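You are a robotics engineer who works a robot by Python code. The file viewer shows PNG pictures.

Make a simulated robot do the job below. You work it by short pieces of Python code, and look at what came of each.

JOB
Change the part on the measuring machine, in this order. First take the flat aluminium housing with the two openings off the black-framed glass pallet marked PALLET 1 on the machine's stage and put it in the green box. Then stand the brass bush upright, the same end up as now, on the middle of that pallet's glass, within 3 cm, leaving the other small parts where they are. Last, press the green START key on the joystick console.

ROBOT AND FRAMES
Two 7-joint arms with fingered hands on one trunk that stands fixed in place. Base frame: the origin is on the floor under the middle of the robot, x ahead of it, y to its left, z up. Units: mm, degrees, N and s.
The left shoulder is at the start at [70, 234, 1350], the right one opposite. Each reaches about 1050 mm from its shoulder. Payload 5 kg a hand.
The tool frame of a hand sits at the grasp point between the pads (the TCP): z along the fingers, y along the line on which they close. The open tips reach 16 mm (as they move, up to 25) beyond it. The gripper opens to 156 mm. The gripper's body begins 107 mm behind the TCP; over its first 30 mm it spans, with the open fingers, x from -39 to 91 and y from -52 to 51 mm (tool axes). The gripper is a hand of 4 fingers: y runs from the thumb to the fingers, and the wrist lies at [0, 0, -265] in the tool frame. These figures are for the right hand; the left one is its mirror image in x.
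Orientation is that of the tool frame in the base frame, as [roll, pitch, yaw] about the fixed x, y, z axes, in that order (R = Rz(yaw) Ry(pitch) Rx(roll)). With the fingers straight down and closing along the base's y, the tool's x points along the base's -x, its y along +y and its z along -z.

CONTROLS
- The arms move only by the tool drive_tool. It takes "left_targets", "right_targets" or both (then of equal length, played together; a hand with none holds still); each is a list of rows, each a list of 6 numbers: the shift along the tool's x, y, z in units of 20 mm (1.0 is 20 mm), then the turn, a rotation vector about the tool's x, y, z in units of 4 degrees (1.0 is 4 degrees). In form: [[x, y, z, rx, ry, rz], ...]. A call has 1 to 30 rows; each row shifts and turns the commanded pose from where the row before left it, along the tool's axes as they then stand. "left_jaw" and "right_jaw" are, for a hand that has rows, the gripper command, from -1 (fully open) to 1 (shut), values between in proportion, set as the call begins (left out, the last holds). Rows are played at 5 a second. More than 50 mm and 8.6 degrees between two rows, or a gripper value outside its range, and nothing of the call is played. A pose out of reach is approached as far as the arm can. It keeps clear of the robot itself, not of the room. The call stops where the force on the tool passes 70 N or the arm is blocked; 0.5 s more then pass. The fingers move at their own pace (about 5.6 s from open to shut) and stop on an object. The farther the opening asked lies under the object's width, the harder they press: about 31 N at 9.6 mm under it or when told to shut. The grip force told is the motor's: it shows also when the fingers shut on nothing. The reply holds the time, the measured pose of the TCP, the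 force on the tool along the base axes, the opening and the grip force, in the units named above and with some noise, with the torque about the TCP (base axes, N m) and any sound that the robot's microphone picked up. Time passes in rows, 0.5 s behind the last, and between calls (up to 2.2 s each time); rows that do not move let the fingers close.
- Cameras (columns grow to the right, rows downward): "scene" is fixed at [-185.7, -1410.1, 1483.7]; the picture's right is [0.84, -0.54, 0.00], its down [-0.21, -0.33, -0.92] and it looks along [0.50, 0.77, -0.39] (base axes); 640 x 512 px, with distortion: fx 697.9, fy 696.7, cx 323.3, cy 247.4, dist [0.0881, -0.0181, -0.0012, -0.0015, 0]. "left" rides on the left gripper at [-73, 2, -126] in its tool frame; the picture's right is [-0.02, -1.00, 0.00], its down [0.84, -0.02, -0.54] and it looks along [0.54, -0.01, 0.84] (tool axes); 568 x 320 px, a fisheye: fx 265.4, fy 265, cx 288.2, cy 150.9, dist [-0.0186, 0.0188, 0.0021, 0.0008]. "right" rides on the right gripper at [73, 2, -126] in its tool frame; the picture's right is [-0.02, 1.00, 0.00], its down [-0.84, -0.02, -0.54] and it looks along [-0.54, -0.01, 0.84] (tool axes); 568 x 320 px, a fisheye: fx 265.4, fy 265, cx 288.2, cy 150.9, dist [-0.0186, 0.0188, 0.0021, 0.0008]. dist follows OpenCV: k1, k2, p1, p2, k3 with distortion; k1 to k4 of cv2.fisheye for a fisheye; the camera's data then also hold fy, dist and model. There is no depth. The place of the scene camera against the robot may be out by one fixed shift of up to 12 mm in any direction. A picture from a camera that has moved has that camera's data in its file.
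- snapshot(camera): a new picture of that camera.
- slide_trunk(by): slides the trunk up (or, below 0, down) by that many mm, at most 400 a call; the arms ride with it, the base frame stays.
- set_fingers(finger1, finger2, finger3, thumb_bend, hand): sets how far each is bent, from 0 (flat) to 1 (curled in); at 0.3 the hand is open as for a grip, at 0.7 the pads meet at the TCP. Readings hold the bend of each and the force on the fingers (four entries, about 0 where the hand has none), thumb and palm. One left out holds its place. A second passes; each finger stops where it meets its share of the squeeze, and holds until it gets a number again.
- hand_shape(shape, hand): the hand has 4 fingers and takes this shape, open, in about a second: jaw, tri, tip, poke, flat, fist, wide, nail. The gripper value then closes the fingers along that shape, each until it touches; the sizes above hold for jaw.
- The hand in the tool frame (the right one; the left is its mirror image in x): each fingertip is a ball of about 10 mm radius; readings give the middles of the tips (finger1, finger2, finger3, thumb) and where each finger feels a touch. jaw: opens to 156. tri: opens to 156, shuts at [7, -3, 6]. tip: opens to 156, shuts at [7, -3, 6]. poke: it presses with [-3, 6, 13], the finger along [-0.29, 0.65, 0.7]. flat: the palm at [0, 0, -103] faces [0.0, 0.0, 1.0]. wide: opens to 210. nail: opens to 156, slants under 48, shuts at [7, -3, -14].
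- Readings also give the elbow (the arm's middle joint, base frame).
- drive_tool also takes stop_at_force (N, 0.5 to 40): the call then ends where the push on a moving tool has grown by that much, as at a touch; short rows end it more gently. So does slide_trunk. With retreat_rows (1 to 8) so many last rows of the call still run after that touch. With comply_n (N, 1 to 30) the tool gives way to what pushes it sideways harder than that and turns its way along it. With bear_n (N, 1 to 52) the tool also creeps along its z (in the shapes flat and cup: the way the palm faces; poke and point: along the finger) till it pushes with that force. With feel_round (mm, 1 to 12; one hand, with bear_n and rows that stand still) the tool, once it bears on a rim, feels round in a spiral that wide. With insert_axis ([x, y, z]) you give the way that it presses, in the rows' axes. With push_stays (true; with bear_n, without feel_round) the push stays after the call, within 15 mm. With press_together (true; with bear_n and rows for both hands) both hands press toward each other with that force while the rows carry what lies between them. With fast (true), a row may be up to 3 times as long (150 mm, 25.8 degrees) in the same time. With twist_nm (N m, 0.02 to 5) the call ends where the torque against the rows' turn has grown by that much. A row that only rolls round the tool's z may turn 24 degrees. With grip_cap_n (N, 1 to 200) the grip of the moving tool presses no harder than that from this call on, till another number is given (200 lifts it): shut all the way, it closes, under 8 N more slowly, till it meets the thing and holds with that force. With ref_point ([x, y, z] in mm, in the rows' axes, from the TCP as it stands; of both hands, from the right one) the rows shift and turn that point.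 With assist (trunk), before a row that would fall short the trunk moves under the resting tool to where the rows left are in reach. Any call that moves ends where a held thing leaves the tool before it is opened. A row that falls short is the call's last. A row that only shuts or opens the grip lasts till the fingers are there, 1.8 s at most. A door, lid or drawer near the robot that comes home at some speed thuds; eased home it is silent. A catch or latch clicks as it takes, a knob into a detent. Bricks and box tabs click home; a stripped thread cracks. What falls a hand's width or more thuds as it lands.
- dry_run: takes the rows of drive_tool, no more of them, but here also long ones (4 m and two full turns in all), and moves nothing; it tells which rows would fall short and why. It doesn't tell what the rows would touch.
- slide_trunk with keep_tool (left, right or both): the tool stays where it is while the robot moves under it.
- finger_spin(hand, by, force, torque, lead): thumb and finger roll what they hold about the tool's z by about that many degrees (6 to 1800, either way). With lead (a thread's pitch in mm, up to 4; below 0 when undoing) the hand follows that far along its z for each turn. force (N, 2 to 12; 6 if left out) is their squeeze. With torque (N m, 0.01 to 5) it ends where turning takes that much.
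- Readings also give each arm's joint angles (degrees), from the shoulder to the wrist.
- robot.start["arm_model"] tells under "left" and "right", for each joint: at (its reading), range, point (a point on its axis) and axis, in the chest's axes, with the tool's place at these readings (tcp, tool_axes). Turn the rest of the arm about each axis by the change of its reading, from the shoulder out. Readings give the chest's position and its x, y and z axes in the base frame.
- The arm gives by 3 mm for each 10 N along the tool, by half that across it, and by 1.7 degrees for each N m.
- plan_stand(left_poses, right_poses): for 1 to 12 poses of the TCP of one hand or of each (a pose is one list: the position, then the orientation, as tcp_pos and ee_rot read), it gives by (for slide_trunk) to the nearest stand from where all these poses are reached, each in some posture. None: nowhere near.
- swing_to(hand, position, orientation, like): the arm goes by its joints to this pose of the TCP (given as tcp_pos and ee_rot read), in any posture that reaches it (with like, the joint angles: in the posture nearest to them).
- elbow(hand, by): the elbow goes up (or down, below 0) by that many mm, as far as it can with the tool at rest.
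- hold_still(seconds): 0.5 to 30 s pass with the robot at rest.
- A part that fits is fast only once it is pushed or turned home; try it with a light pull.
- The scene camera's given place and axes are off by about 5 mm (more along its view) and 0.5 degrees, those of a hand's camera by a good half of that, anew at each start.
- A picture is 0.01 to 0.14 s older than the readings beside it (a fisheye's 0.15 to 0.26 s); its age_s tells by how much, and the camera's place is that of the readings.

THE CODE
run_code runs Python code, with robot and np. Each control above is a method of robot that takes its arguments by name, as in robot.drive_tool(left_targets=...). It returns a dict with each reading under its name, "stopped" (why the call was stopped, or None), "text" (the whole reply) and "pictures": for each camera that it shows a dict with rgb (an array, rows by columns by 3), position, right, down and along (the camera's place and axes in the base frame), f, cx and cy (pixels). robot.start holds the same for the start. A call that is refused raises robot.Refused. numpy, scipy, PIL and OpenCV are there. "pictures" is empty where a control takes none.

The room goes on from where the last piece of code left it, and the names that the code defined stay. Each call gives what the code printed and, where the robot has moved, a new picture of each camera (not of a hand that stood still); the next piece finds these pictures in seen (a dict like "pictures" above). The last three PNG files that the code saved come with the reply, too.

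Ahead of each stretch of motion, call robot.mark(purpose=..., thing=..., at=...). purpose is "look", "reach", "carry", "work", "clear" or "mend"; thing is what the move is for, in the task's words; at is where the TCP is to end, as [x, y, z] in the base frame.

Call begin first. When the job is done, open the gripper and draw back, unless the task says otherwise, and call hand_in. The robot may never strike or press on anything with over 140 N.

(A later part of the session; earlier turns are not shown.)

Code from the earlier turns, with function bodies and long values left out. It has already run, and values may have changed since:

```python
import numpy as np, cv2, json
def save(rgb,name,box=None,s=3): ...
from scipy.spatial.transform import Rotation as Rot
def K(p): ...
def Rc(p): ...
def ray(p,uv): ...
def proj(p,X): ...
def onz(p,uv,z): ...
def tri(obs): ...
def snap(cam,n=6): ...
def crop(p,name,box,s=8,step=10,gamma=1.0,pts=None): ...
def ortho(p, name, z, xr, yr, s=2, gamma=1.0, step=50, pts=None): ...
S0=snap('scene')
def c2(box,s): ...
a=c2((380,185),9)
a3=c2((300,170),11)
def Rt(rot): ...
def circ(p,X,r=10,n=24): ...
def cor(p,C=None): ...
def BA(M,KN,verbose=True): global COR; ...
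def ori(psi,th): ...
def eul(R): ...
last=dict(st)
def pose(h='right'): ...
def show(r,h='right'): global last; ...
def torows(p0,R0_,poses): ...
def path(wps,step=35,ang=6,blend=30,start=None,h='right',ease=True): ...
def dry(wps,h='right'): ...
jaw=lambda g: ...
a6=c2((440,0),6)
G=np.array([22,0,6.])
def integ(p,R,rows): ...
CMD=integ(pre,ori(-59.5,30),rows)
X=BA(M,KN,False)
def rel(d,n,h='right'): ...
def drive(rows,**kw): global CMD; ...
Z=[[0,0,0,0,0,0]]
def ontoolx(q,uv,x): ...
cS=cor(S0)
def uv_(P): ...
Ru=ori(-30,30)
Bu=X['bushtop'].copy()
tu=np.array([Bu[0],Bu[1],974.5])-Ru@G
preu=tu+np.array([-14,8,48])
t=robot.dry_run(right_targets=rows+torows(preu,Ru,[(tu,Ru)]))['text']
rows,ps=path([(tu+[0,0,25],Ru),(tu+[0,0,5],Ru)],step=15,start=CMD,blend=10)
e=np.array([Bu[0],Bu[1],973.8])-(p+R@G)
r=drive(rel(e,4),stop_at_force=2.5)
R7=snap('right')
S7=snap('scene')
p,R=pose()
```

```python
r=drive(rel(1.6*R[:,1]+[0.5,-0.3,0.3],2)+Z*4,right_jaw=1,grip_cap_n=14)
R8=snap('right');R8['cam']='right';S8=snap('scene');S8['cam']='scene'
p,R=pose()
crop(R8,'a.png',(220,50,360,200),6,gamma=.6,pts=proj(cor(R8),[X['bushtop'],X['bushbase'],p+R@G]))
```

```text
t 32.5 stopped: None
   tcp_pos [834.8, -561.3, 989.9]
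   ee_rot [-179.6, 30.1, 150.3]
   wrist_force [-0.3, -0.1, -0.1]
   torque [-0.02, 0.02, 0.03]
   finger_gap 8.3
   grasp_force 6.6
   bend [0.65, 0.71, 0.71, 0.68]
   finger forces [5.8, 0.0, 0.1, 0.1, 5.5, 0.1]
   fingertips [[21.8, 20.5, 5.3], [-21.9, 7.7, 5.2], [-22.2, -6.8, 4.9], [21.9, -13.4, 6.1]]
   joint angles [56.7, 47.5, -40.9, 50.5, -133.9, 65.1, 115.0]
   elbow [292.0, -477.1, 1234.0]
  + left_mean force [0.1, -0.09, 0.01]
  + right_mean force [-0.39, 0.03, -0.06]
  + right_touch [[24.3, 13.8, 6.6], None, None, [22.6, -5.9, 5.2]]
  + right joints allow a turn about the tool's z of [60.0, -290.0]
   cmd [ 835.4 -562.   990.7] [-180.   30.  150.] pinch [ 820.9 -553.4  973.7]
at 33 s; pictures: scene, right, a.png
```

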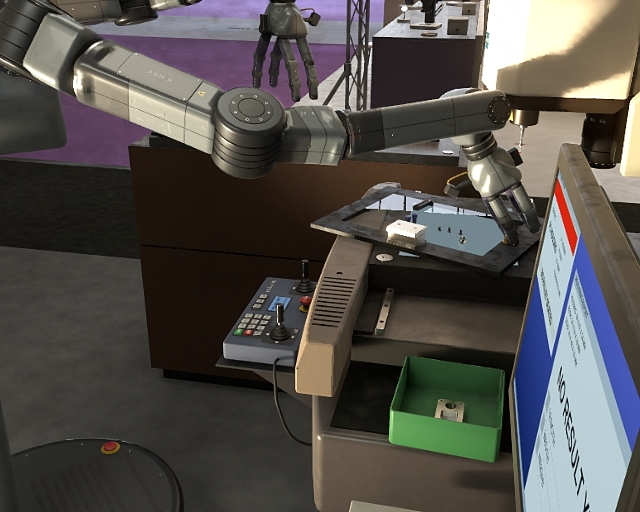

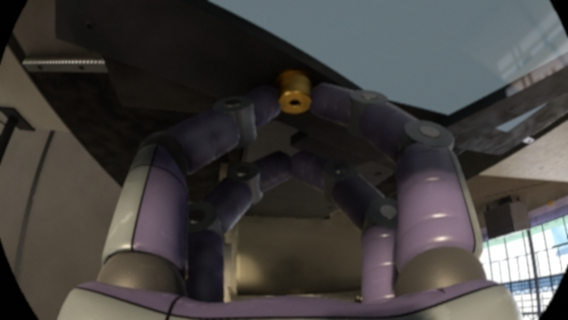

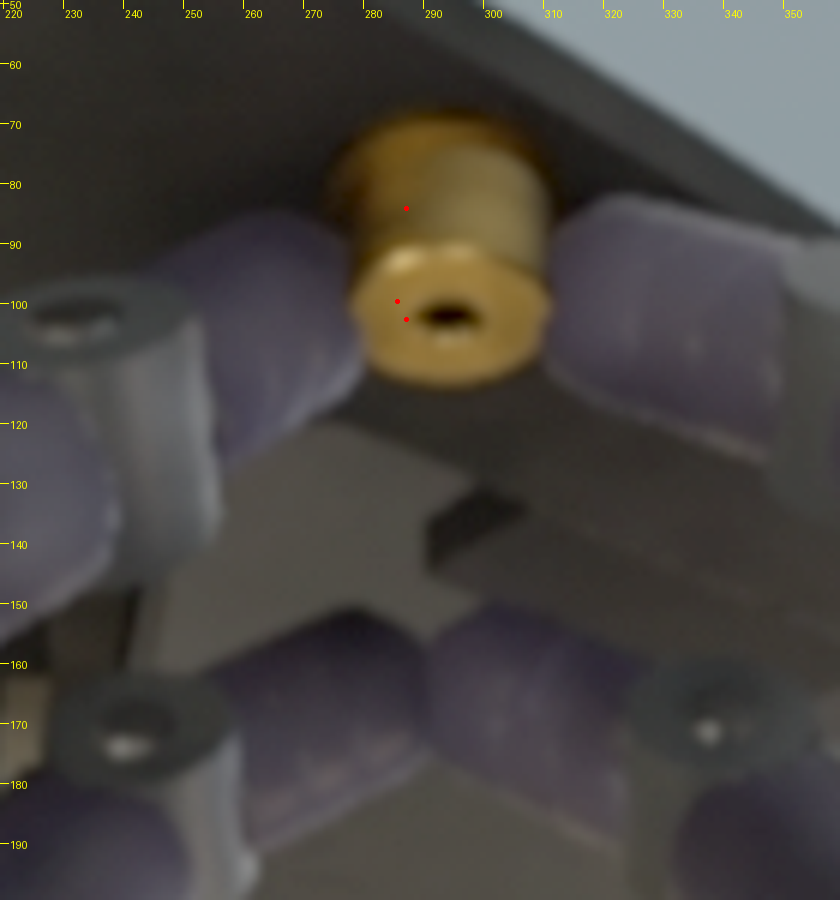

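```python
cS=cor(S0)
gc=np.array([onz(cS,uv,961) for uv in [a3(452,553),a(925,641),a(1315,336),a3(1018,259)]]);print(gc,gc.mean(0),(X['glassNL']+X['glassFR'])/2)
GC=(gc.mean(0)+(X['glassNL']+X['glassFR'])/2)/2
GB=np.array([23,3.7,6.])
tp=np.array([GC[0],GC[1],973.2])-Ru@GB;print(GC,tp)
robot.mark(purpose="carry",thing="brass bush",at=tp.tolist())
p,R=CMD
rows,ps=path([(p+[0,0,20],R),(p+[-14,12,55],R)],step=14,start=CMD,blend=10)
r=drive(rows)
R9=snap('right',3);R9['cam']='right';S9=snap('scene',3);S9['cam']='scene'
crop(R9,'a.png',(220,50,360,200),6,gamma=.6)
crop(S9,'b.png',(460,170,550,260),9,gamma=.8)
```

```text
[[ 613.1 -270.8  961. ]
 [ 731.1 -569.4  961. ]
 [ 936.1 -488.6  961. ]
 [ 816.5 -188.3  961. ]] [ 774.2 -379.3  961. ] [ 775.8 -377.3  960.4]
[ 775.  -378.3  960.7] [ 787.8 -390.   989.9]
t 34.4 stopped: None
   tcp_pos [820.3, -549.6, 1045.8]
   ee_rot [-179.6, 30.1, 150.3]
   wrist_force [0.6, -1.0, 0.2]
   torque [-0.04, -0.01, 0.02]
   finger_gap 8.3
   grasp_force 6.1
   bend [0.65, 0.71, 0.71, 0.68]
   finger forces [5.3, 0.1, 0.1, 0.0, 5.4, 0.1]
   fingertips [[21.8, 20.5, 5.3], [-21.9, 7.7, 5.2], [-22.2, -6.8, 4.9], [21.9, -13.4, 6.1]]
   joint angles [57.6, 51.4, -40.6, 59.0, -132.8, 71.5, 117.8]
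   elbow [279.3, -494.1, 1245.4]
  + right_touch [[22.8, 12.4, 5.5], None, None, [23.5, -5.1, 5.2]]
  + right joints allow a turn about the tool's z of [70.0, -290.0]
   cmd [ 821.4 -550.  1045.7] [180.  30. 150.] pinch [ 806.4 -541.7 1029.6]
at 34 s; pictures: scene, right, a.png, b.png
```

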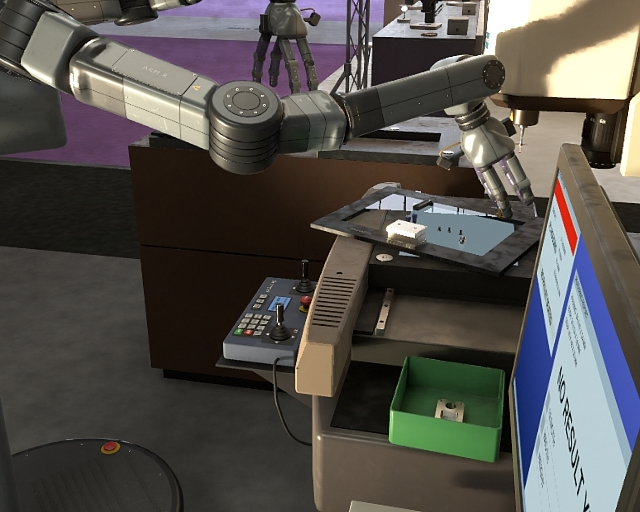

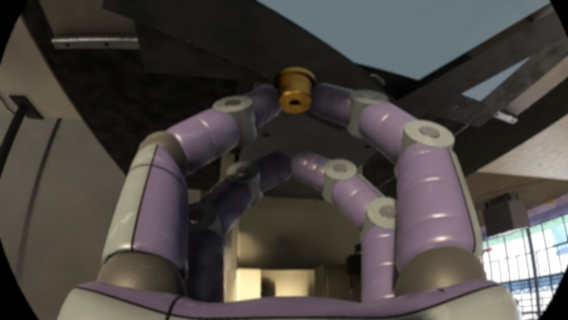

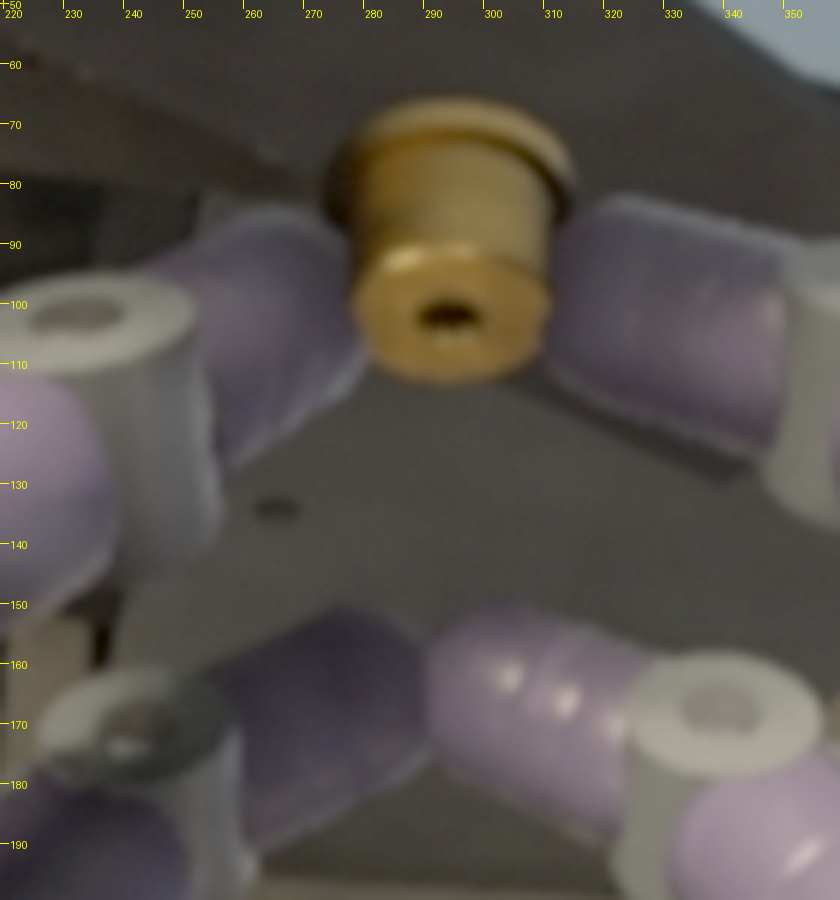

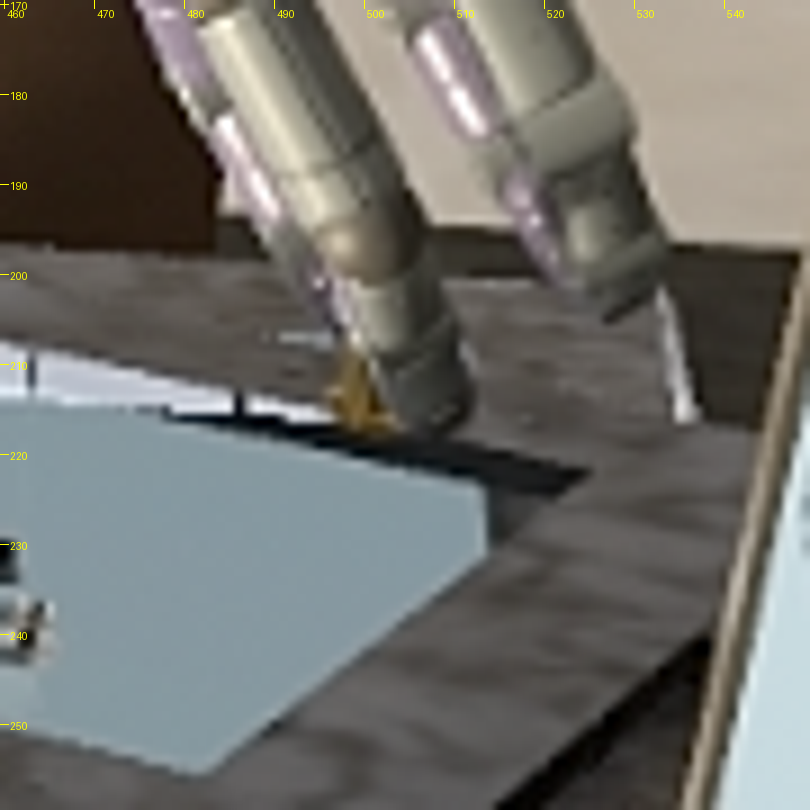

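```python
tp=np.array([777,-377,973.2])-Ru@GB
rows,ps=path([(tp+[0,0,55],Ru),(tp+[0,0,8],Ru)],step=22,start=CMD,blend=22)
t=robot.dry_run(right_targets=rows)['text'];print(t)
if t.startswith('every'):
    r=drive(rows)
    if not r['stopped']: r=drive(rel([0,0,-13],11),stop_at_force=2.0)
R10=snap('right',3);R10['cam']='right';S10=snap('scene',3);S10['cam']='scene'
crop(R10,'a.png',(130,0,400,200),5,gamma=.7)
crop(S10,'b.png',(380,170,500,260),9,gamma=.8)
```

```text
every row is in reach
right fingertips at the last pose, as now bent (base frame): [[785.0, -362.0, 982.0], [811.0, -391.0, 1005.0], [804.0, -404.0, 1005.0], [768.0, -391.0, 982.0]]
t 37.2 stopped: None
   tcp_pos [789.1, -387.4, 998.8]
   ee_rot [179.8, 29.8, 150.0]
   wrist_force [0.4, -0.2, 0.4]
   torque [0.02, 0.01, 0.0]
   finger_gap 8.3
   grasp_force 6.3
   bend [0.65, 0.71, 0.71, 0.68]
   finger forces [5.2, 0.0, 0.0, 0.0, 5.4, 0.0]
   fingertips [[21.8, 20.5, 5.3], [-21.9, 7.7, 5.2], [-22.2, -6.8, 4.9], [21.9, -13.4, 6.1]]
   joint angles [52.5, 49.1, -46.7, 77.6, -138.0, 76.7, 139.0]
   elbow [282.1, -485.2, 1215.8]
  + right_touch [[22.9, 13.2, 4.2], None, None, [23.1, -5.5, 4.6]]
  + right joints allow a turn about the tool's z of [50.0, -320.0]
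   cmd [ 789.8 -388.7  997.9] [180.  30. 150.] pinch [ 775.2 -379.3  982.7]
t 39.6 stopped: stopped in row 10 (right hand): the force on the tool changed by as much as was asked; the commanded pose now lies on the row's line, as far along as the tool got
   tcp_pos [787.9, -386.4, 991.4]
   ee_rot [179.9, 29.7, 149.9]
   wrist_force [-0.5, 0.7, 0.6]
   torque [-0.02, 0.01, 0.01]
   finger_gap 7.6
   grasp_force 8.3
   bend [0.65, 0.71, 0.71, 0.68]
   finger forces [7.1, 0.0, 0.0, 0.0, 8.3, 0.1]
   fingertips [[22.2, 19.1, 5.2], [-21.9, 7.7, 5.2], [-22.2, -6.8, 4.9], [21.9, -13.4, 6.1]]
   joint angles [52.0, 49.0, -46.8, 77.3, -138.2, 76.0, 139.1]
   elbow [277.5, -481.7, 1211.9]
  + right_touch [[23.7, 12.8, 3.8], None, None, [22.5, -6.3, 7.1]]
  + right joints allow a turn about the tool's z of [50.0, -320.0]
  + stopped in row 10 (right hand) the force on the tool changed by as much as was asked; the commanded pose now lies on the row's line, as far along as the tool got
   cmd [ 787.9 -386.4  991.4] [179.9  29.7 149.9] pinch [ 773.9 -378.3  975.3]
at 40 s; pictures: scene, right, a.png, b.png
```

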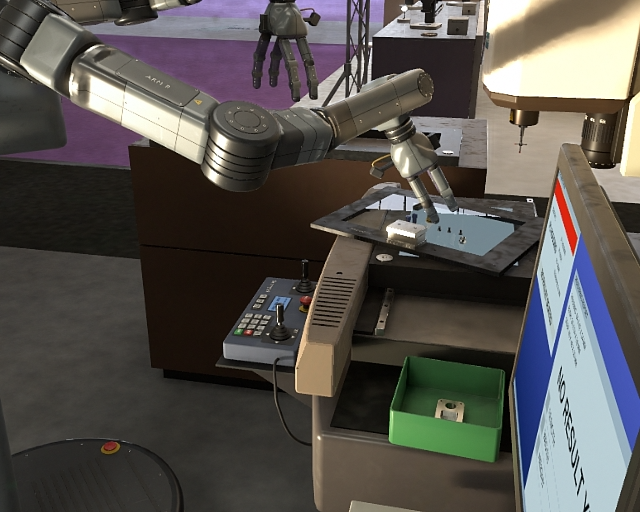

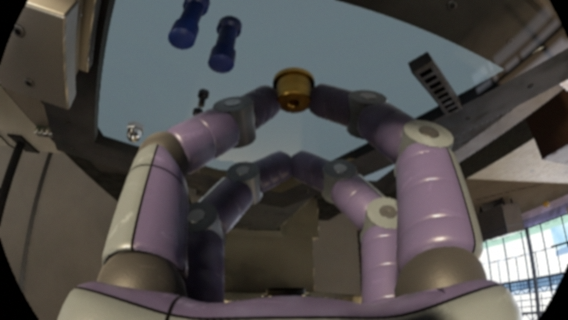

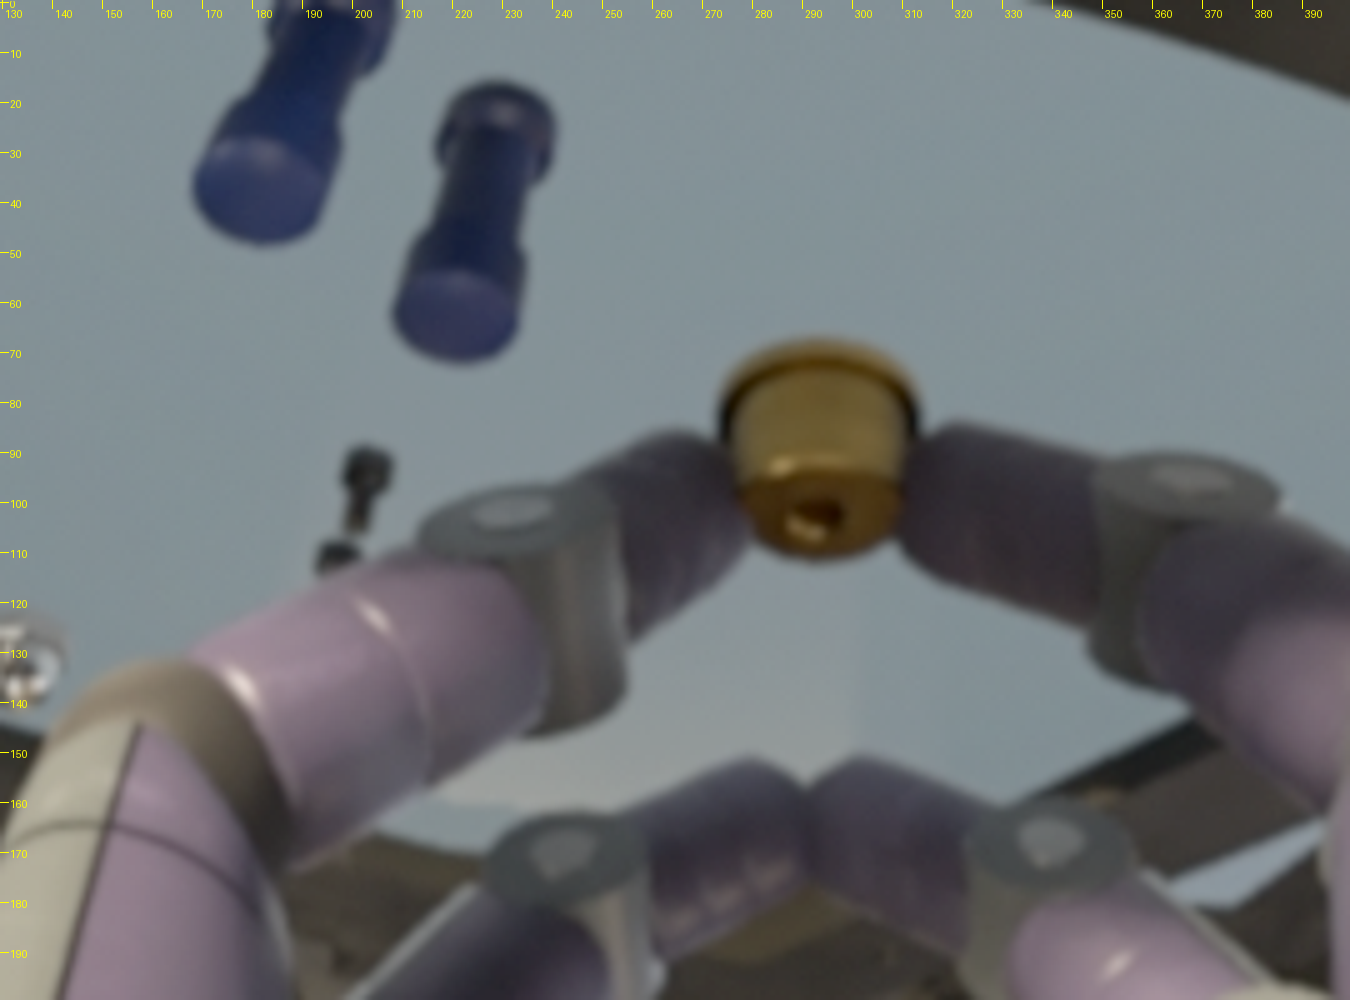

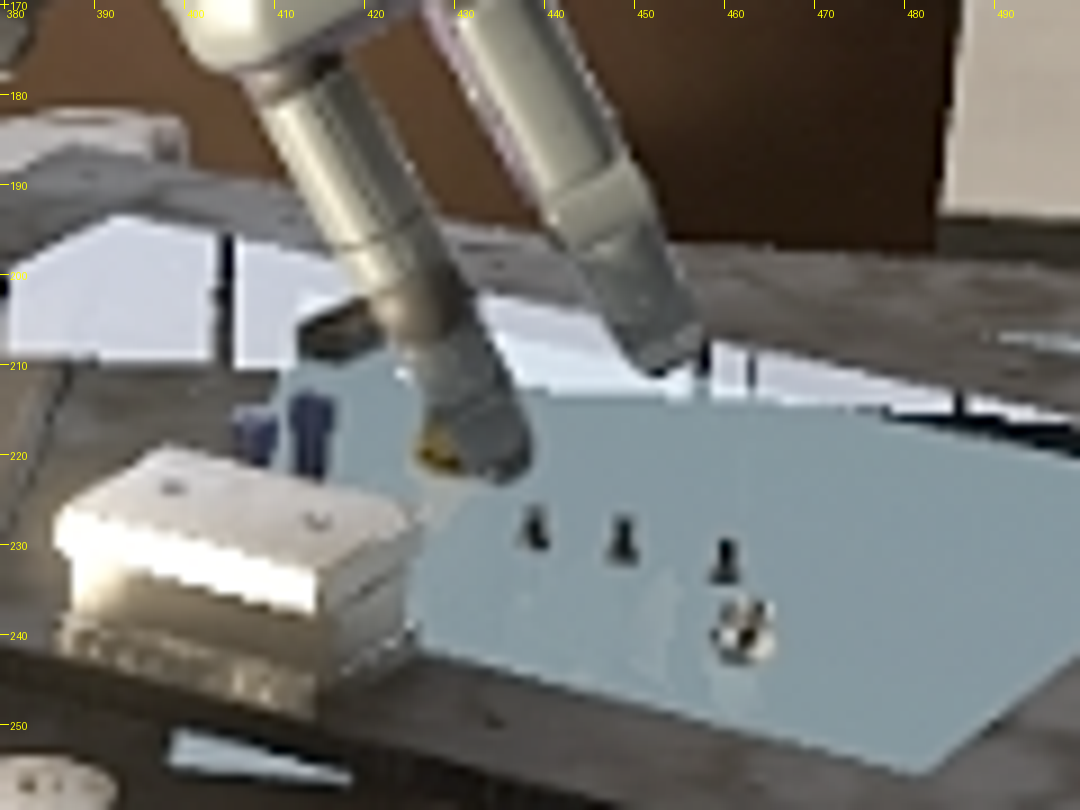

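```python
p,R=CMD
robot.mark(purpose="clear",thing="brass bush",at=(p+[-25,12,80]).tolist())
r=drive(Z*3,right_jaw=jaw(36))
if max(r['right_finger forces'])<1.5:
    rows,ps=path([(p+[0,0,45],R),(p+[-25,12,80],R)],step=18,start=CMD,blend=15)
    r=drive(rows)
R11=snap('right');R11['cam']='right';S11=snap('scene');S11['cam']='scene'
crop(R11,'a.png',(130,0,440,160),5,gamma=.7)
crop(S11,'b.png',(300,170,550,285),6,gamma=.8,pts=proj(cor(S11),np.r_[gc,[GC]]))
```

```text
t 41.5 stopped: None
   tcp_pos [788.0, -386.3, 991.3]
   ee_rot [179.7, 29.7, 149.9]
   wrist_force [-0.2, 0.6, 1.4]
   torque [0.08, -0.04, -0.01]
   finger_gap 37.1
   grasp_force 0.0
   bend [0.6, 0.61, 0.62, 0.6]
   finger forces [1.7, 0.0, 0.1, 0.1, 0.2, 0.0]
   fingertips [[21.8, 27.8, 6.3], [-21.4, 27.3, 5.4], [-22.4, -26.1, 5.3], [22.2, -27.5, 6.4]]
   joint angles [51.9, 49.0, -46.8, 77.3, -138.2, 75.9, 139.1]
   elbow [277.5, -481.7, 1211.9]
  + left_mean force [0.07, 0.11, 0.0]
  + right_mean force [0.06, 0.14, 1.37]
  + right_touch [[27.9, 26.4, 16.7], None, None, None]
  + right joints allow a turn about the tool's z of [50.0, -320.0]
   cmd [ 787.9 -386.4  991.4] [179.9  29.7 149.9] pinch [ 774.1 -378.2  975.2]
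at 41 s; pictures: scene, right, a.png, b.png
```

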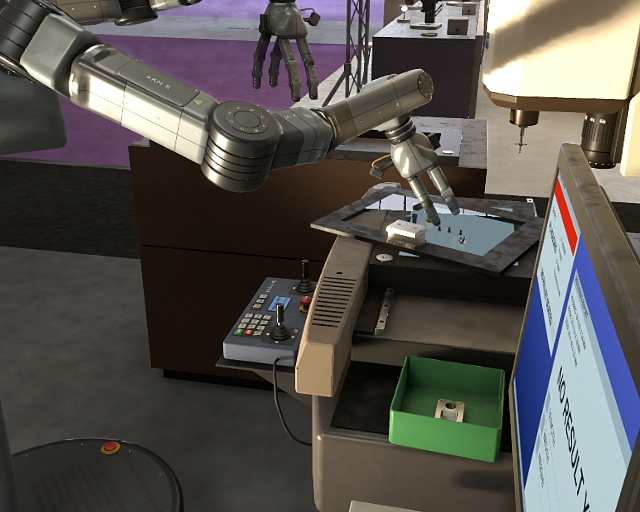

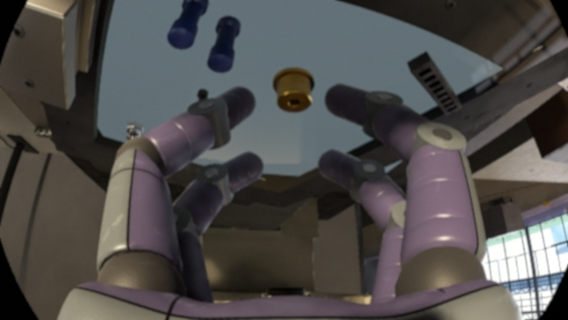

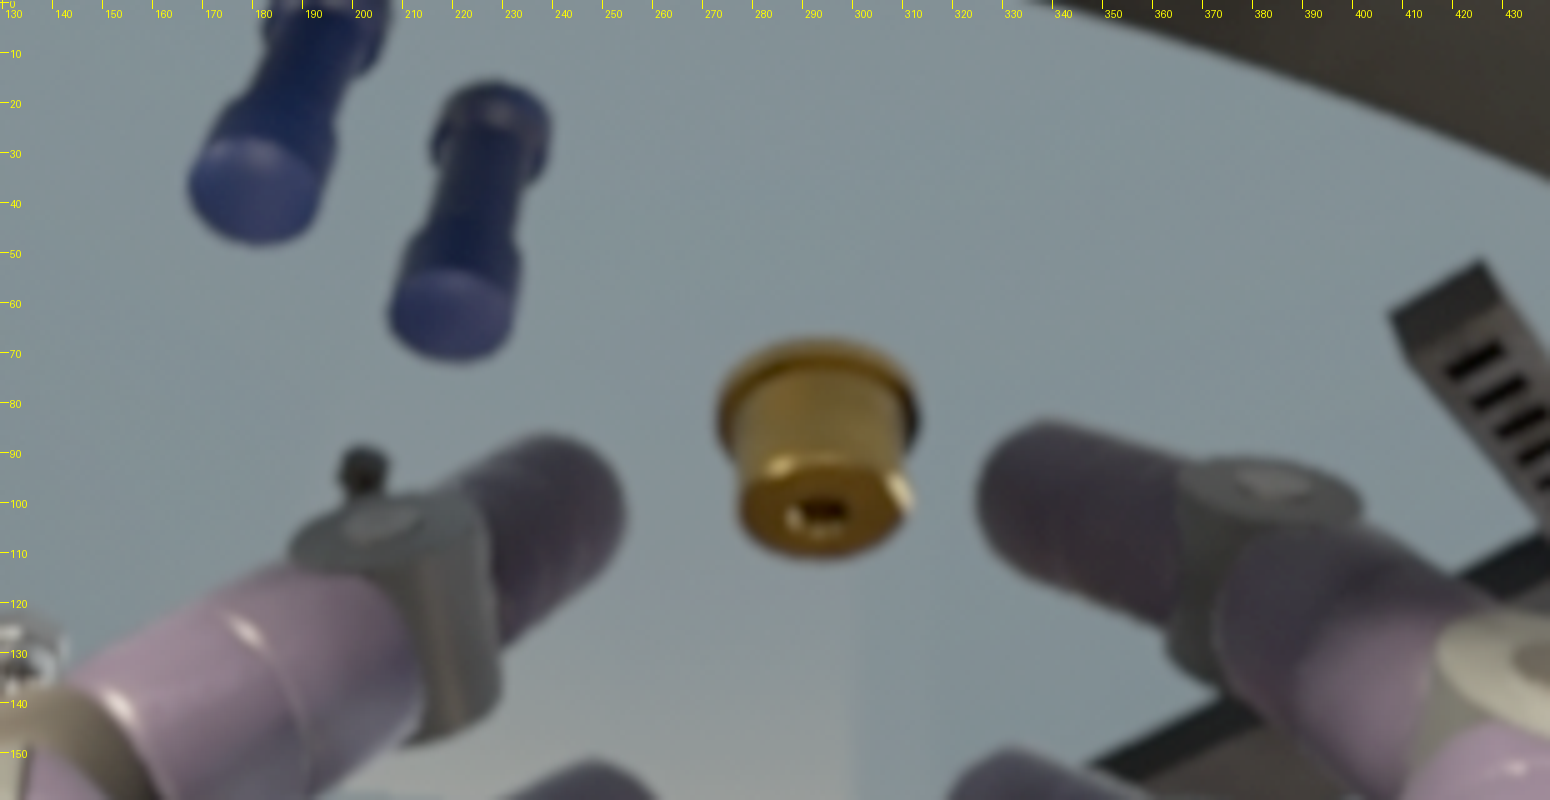

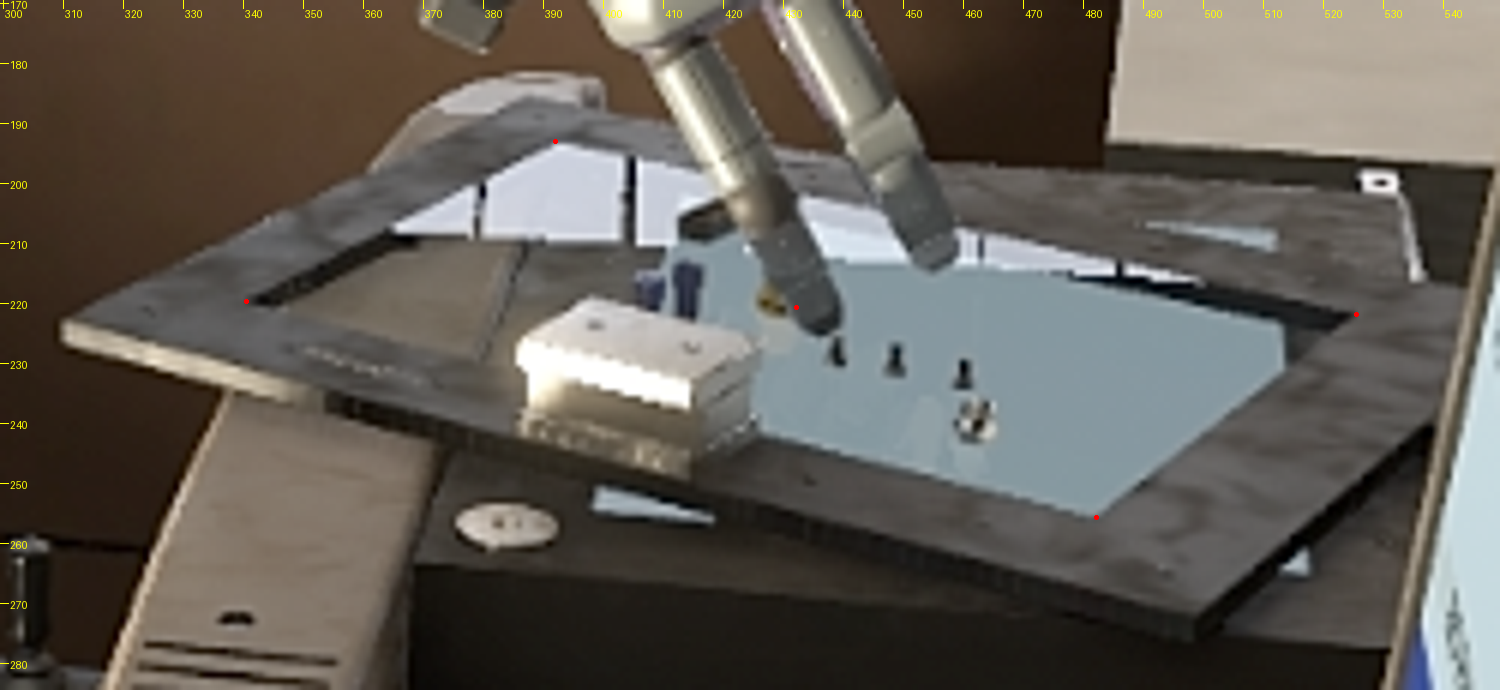

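```python
rows,ps=path([(p+[0,0,45],R),(p+[-35,17,100],R)],step=20,start=CMD,blend=15)
r=drive(rows)
R12=snap('right');R12['cam']='right';S12=snap('scene');S12['cam']='scene'
crop(R12,'a.png',(130,0,440,160),4,gamma=.7)
crop(S12,'b.png',(300,170,550,285),6,gamma=.8,pts=proj(cor(S12),np.r_[gc,[GC]]))
KG=X['kg'].copy()
robot.mark(purpose="reach",thing="green START key",at=(KG+[0,0,25]).tolist())
r=robot.hand_shape(shape='poke',hand='right');show(r)
S13=snap('scene',3)
crop(S13,'c.png',(330,70,490,210),7,gamma=.7)
```

```text
t 43.5 stopped: None
   tcp_pos [754.1, -371.4, 1088.9]
   ee_rot [-179.8, 29.9, 150.4]
   wrist_force [0.1, 0.4, -0.1]
   torque [0.0, -0.02, 0.01]
   finger_gap 35.5
   grasp_force 0.1
   bend [0.61, 0.61, 0.61, 0.61]
   finger forces [0.0, 0.0, 0.1, 0.0, 0.0, 0.0]
   fingertips [[22.4, 28.2, 7.2], [-21.4, 27.3, 5.4], [-22.0, -27.0, 6.3], [22.0, -28.0, 7.2]]
   joint angles [55.7, 53.6, -44.0, 88.6, -134.6, 87.4, 141.0]
   elbow [271.3, -502.4, 1243.5]
  + right joints allow a turn about the tool's z of [50.0, -320.0]
   cmd [ 752.9 -369.4 1091.4] [179.9  29.7 149.9] pinch [ 740.1 -363.5 1072.7]
t 45.1 stopped: None
   tcp_pos [754.3, -371.3, 1088.5]
   ee_rot [-179.8, 29.8, 150.4]
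   wrist_force [-0.5, 0.4, 0.4]
   torque [0.0, 0.0, -0.01]
   finger_gap 0.2
   grasp_force 0.0
   bend [0.78, 0.8, 0.8, 0.32]
   finger forces [0.0, 0.0, 0.0, 0.0, 0.1, 0.0]
   fingertips [[21.9, 14.0, -34.9], [-22.7, 10.4, -35.4], [-22.3, -10.4, -37.4], [3.4, 2.5, 4.4]]
   joint angles [55.7, 53.6, -44.0, 88.5, -134.6, 87.4, 141.0]
   elbow [271.3, -502.4, 1243.5]
at 45 s; pictures: scene, right, a.png, b.png, c.png
```

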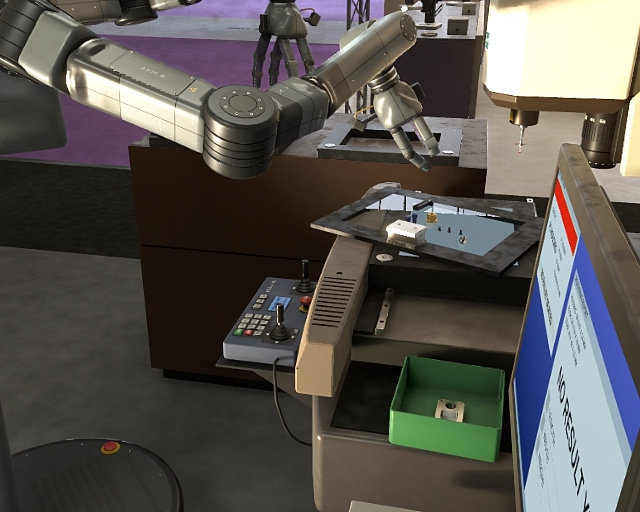

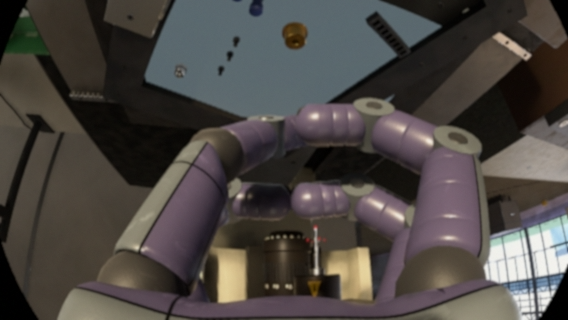

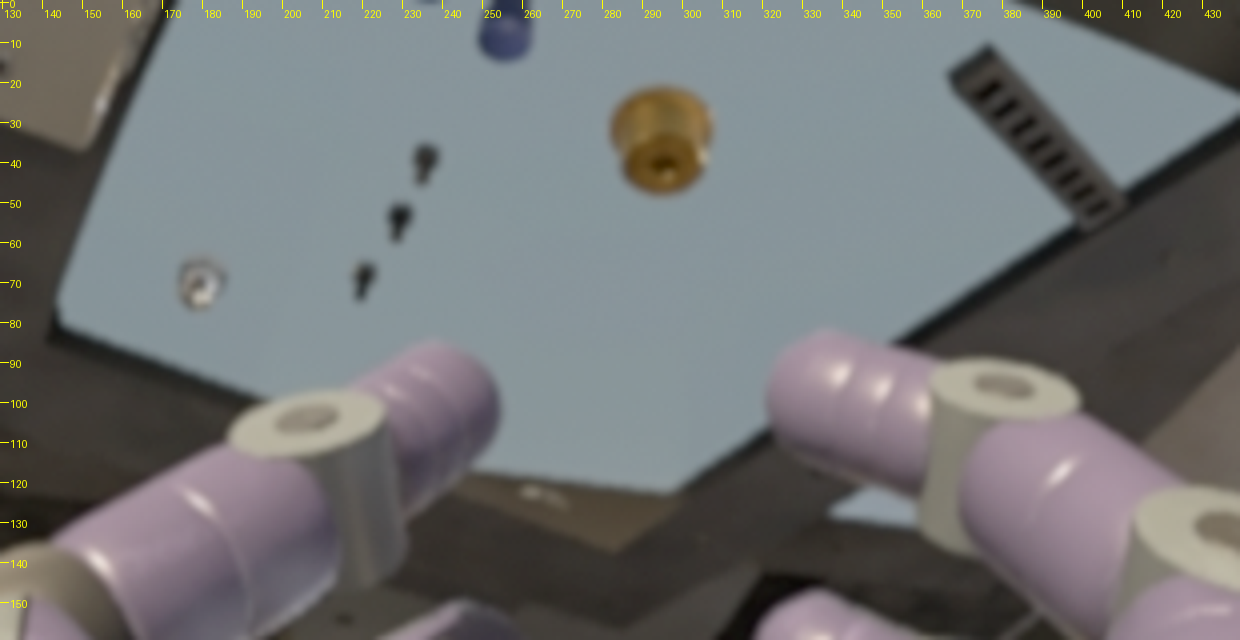

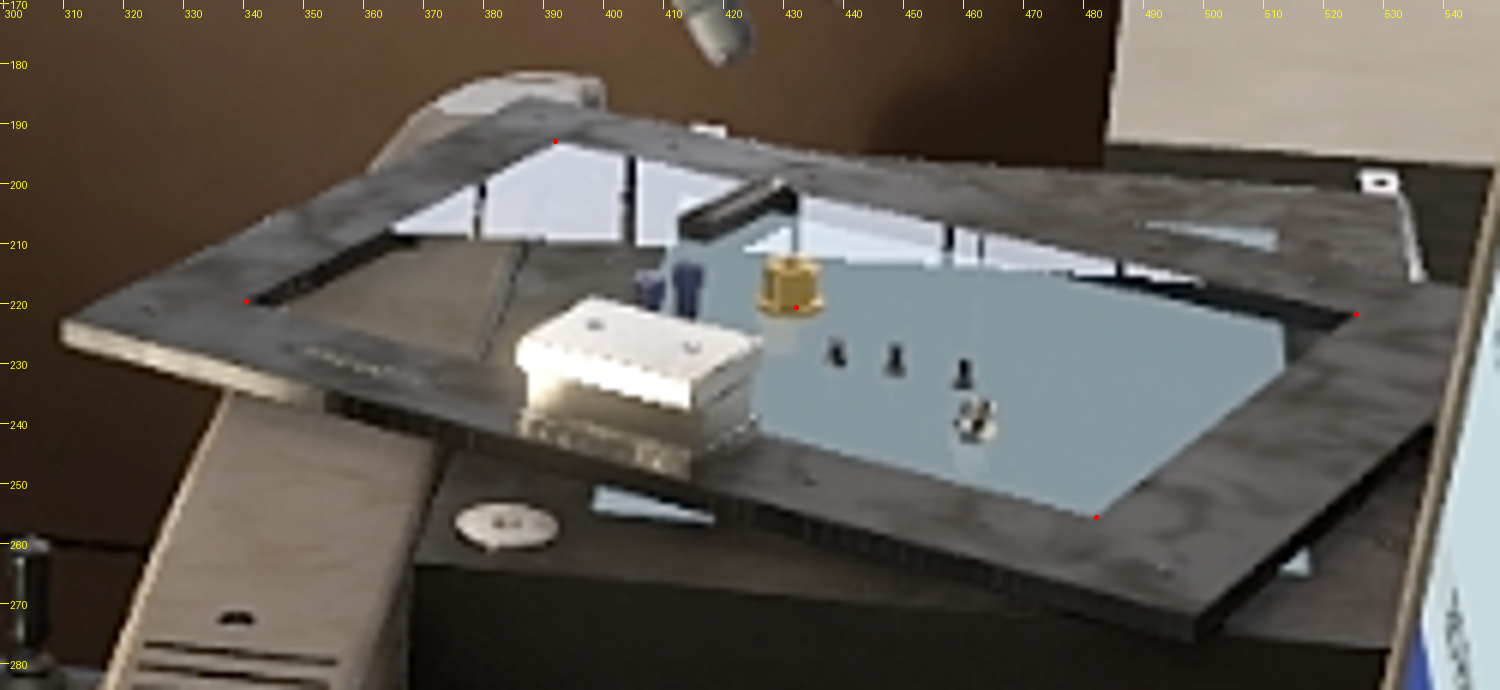

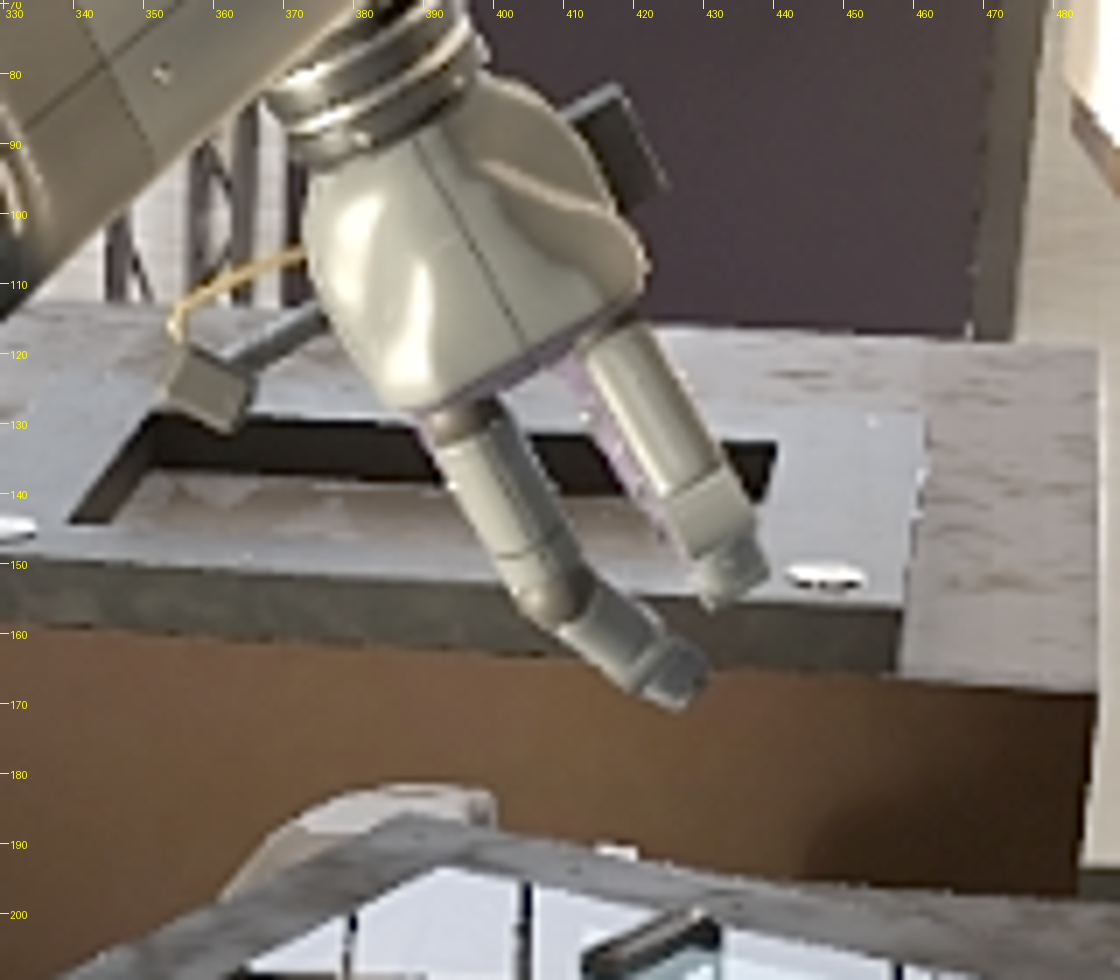

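```python
Y,res=tri([(cor(S12),c2((300,170),6)(791,264)),(cor(R12),c2((130,0),4)(664,165))]);print('bush top',Y,res,'off centre',np.linalg.norm((Y-GC)[:2]))
Rk=ori(-30,0)@Rot.from_euler('x',15,degrees=True).as_matrix()
TT=np.array([0,0,6.])
tk=KG+[0,0,10]-Rk@TT
rows,ps=path([((385,-268,1030),Rk),(tk+[0,0,110],Rk),(tk+[0,0,55],Rk)],step=36,start=CMD,blend=70)
t=robot.dry_run(right_targets=rows+torows(tk+[0,0,55],Rk,[(tk-[0,0,5],Rk)]))['text'];print(len(rows),t)
print([np.round(q[0]).tolist() for q in ps])
if t.startswith('every'):
    r=drive(rows)
    R14=snap('right');R14['cam']='right';S14=snap('scene');S14['cam']='scene';L14=snap('left');L14['cam']='left'
    kk=[X[k] for k in ['kg','kr','k43','k33','k32','k23','k22','k21','k13','k12','k11']]
    crop(R14,'a.png',(200,0,460,150),6,gamma=.7,pts=proj(cor(R14),kk))
    p,R=pose();tt=p+R@np.array(last['right_fingertips'][3])
    crop(S14,'b.png',(195,235,335,365),9,gamma=.7,pts=circ(cor(S14),tt,n=12))
    crop(L14,'c.png',(285,0,485,200),5,gamma=.7)
```

```text
bush top [ 774.8 -374.1  975.7] [array([-0. ,  0.1]), array([0. , 0.2])] off centre 4.175792577514411
19 every row is in reach
right fingertips at the last pose, as now bent (base frame): [[360.0, -233.0, 798.0], [397.0, -257.0, 801.0], [387.0, -275.0, 807.0], [367.0, -261.0, 764.0]]
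[[742.0, -366.0, 1090.0], [720.0, -360.0, 1086.0], [687.0, -351.0, 1080.0], [654.0, -342.0, 1075.0], [622.0, -333.0, 1069.0], [589.0, -324.0, 1064.0], [556.0, -315.0, 1059.0], [523.0, -306.0, 1053.0], [490.0, -297.0, 1048.0], [458.0, -288.0, 1042.0], [428.0, -280.0, 1033.0], [405.0, -273.0, 1018.0], [389.0, -268.0, 996.0], [378.0, -265.0, 968.0], [374.0, -263.0, 935.0], [371.0, -261.0, 900.0], [368.0, -260.0, 866.0], [368.0, -260.0, 843.0], [368.0, -260.0, 832.0]]
t 49.3 stopped: None
   tcp_pos [368.9, -263.6, 829.2]
   ee_rot [-164.7, 0.3, 150.2]
   wrist_force [-0.1, 0.6, 0.3]
   torque [0.01, -0.01, 0.05]
   finger_gap 0.2
   grasp_force 0.0
   bend [0.8, 0.8, 0.8, 0.3]
   finger forces [0.1, 0.0, 0.1, 0.0, 0.1, 0.0]
   fingertips [[21.8, 13.2, -38.6], [-22.4, 14.3, -39.2], [-21.9, -14.2, -40.1], [0.3, 0.1, 6.8]]
   joint angles [26.1, 63.9, -57.4, 117.0, -127.8, 92.5, 169.2]
   elbow [163.8, -538.0, 1199.0]
  + right joints allow a turn about the tool's z of [0.0, -350.0]
   cmd [ 367.7 -259.8  831.7] [-165.    0.  150.] pinch [ 349.  -254.1  823.3]
at 49 s; pictures: scene, right, a.png, b.png, c.png
```

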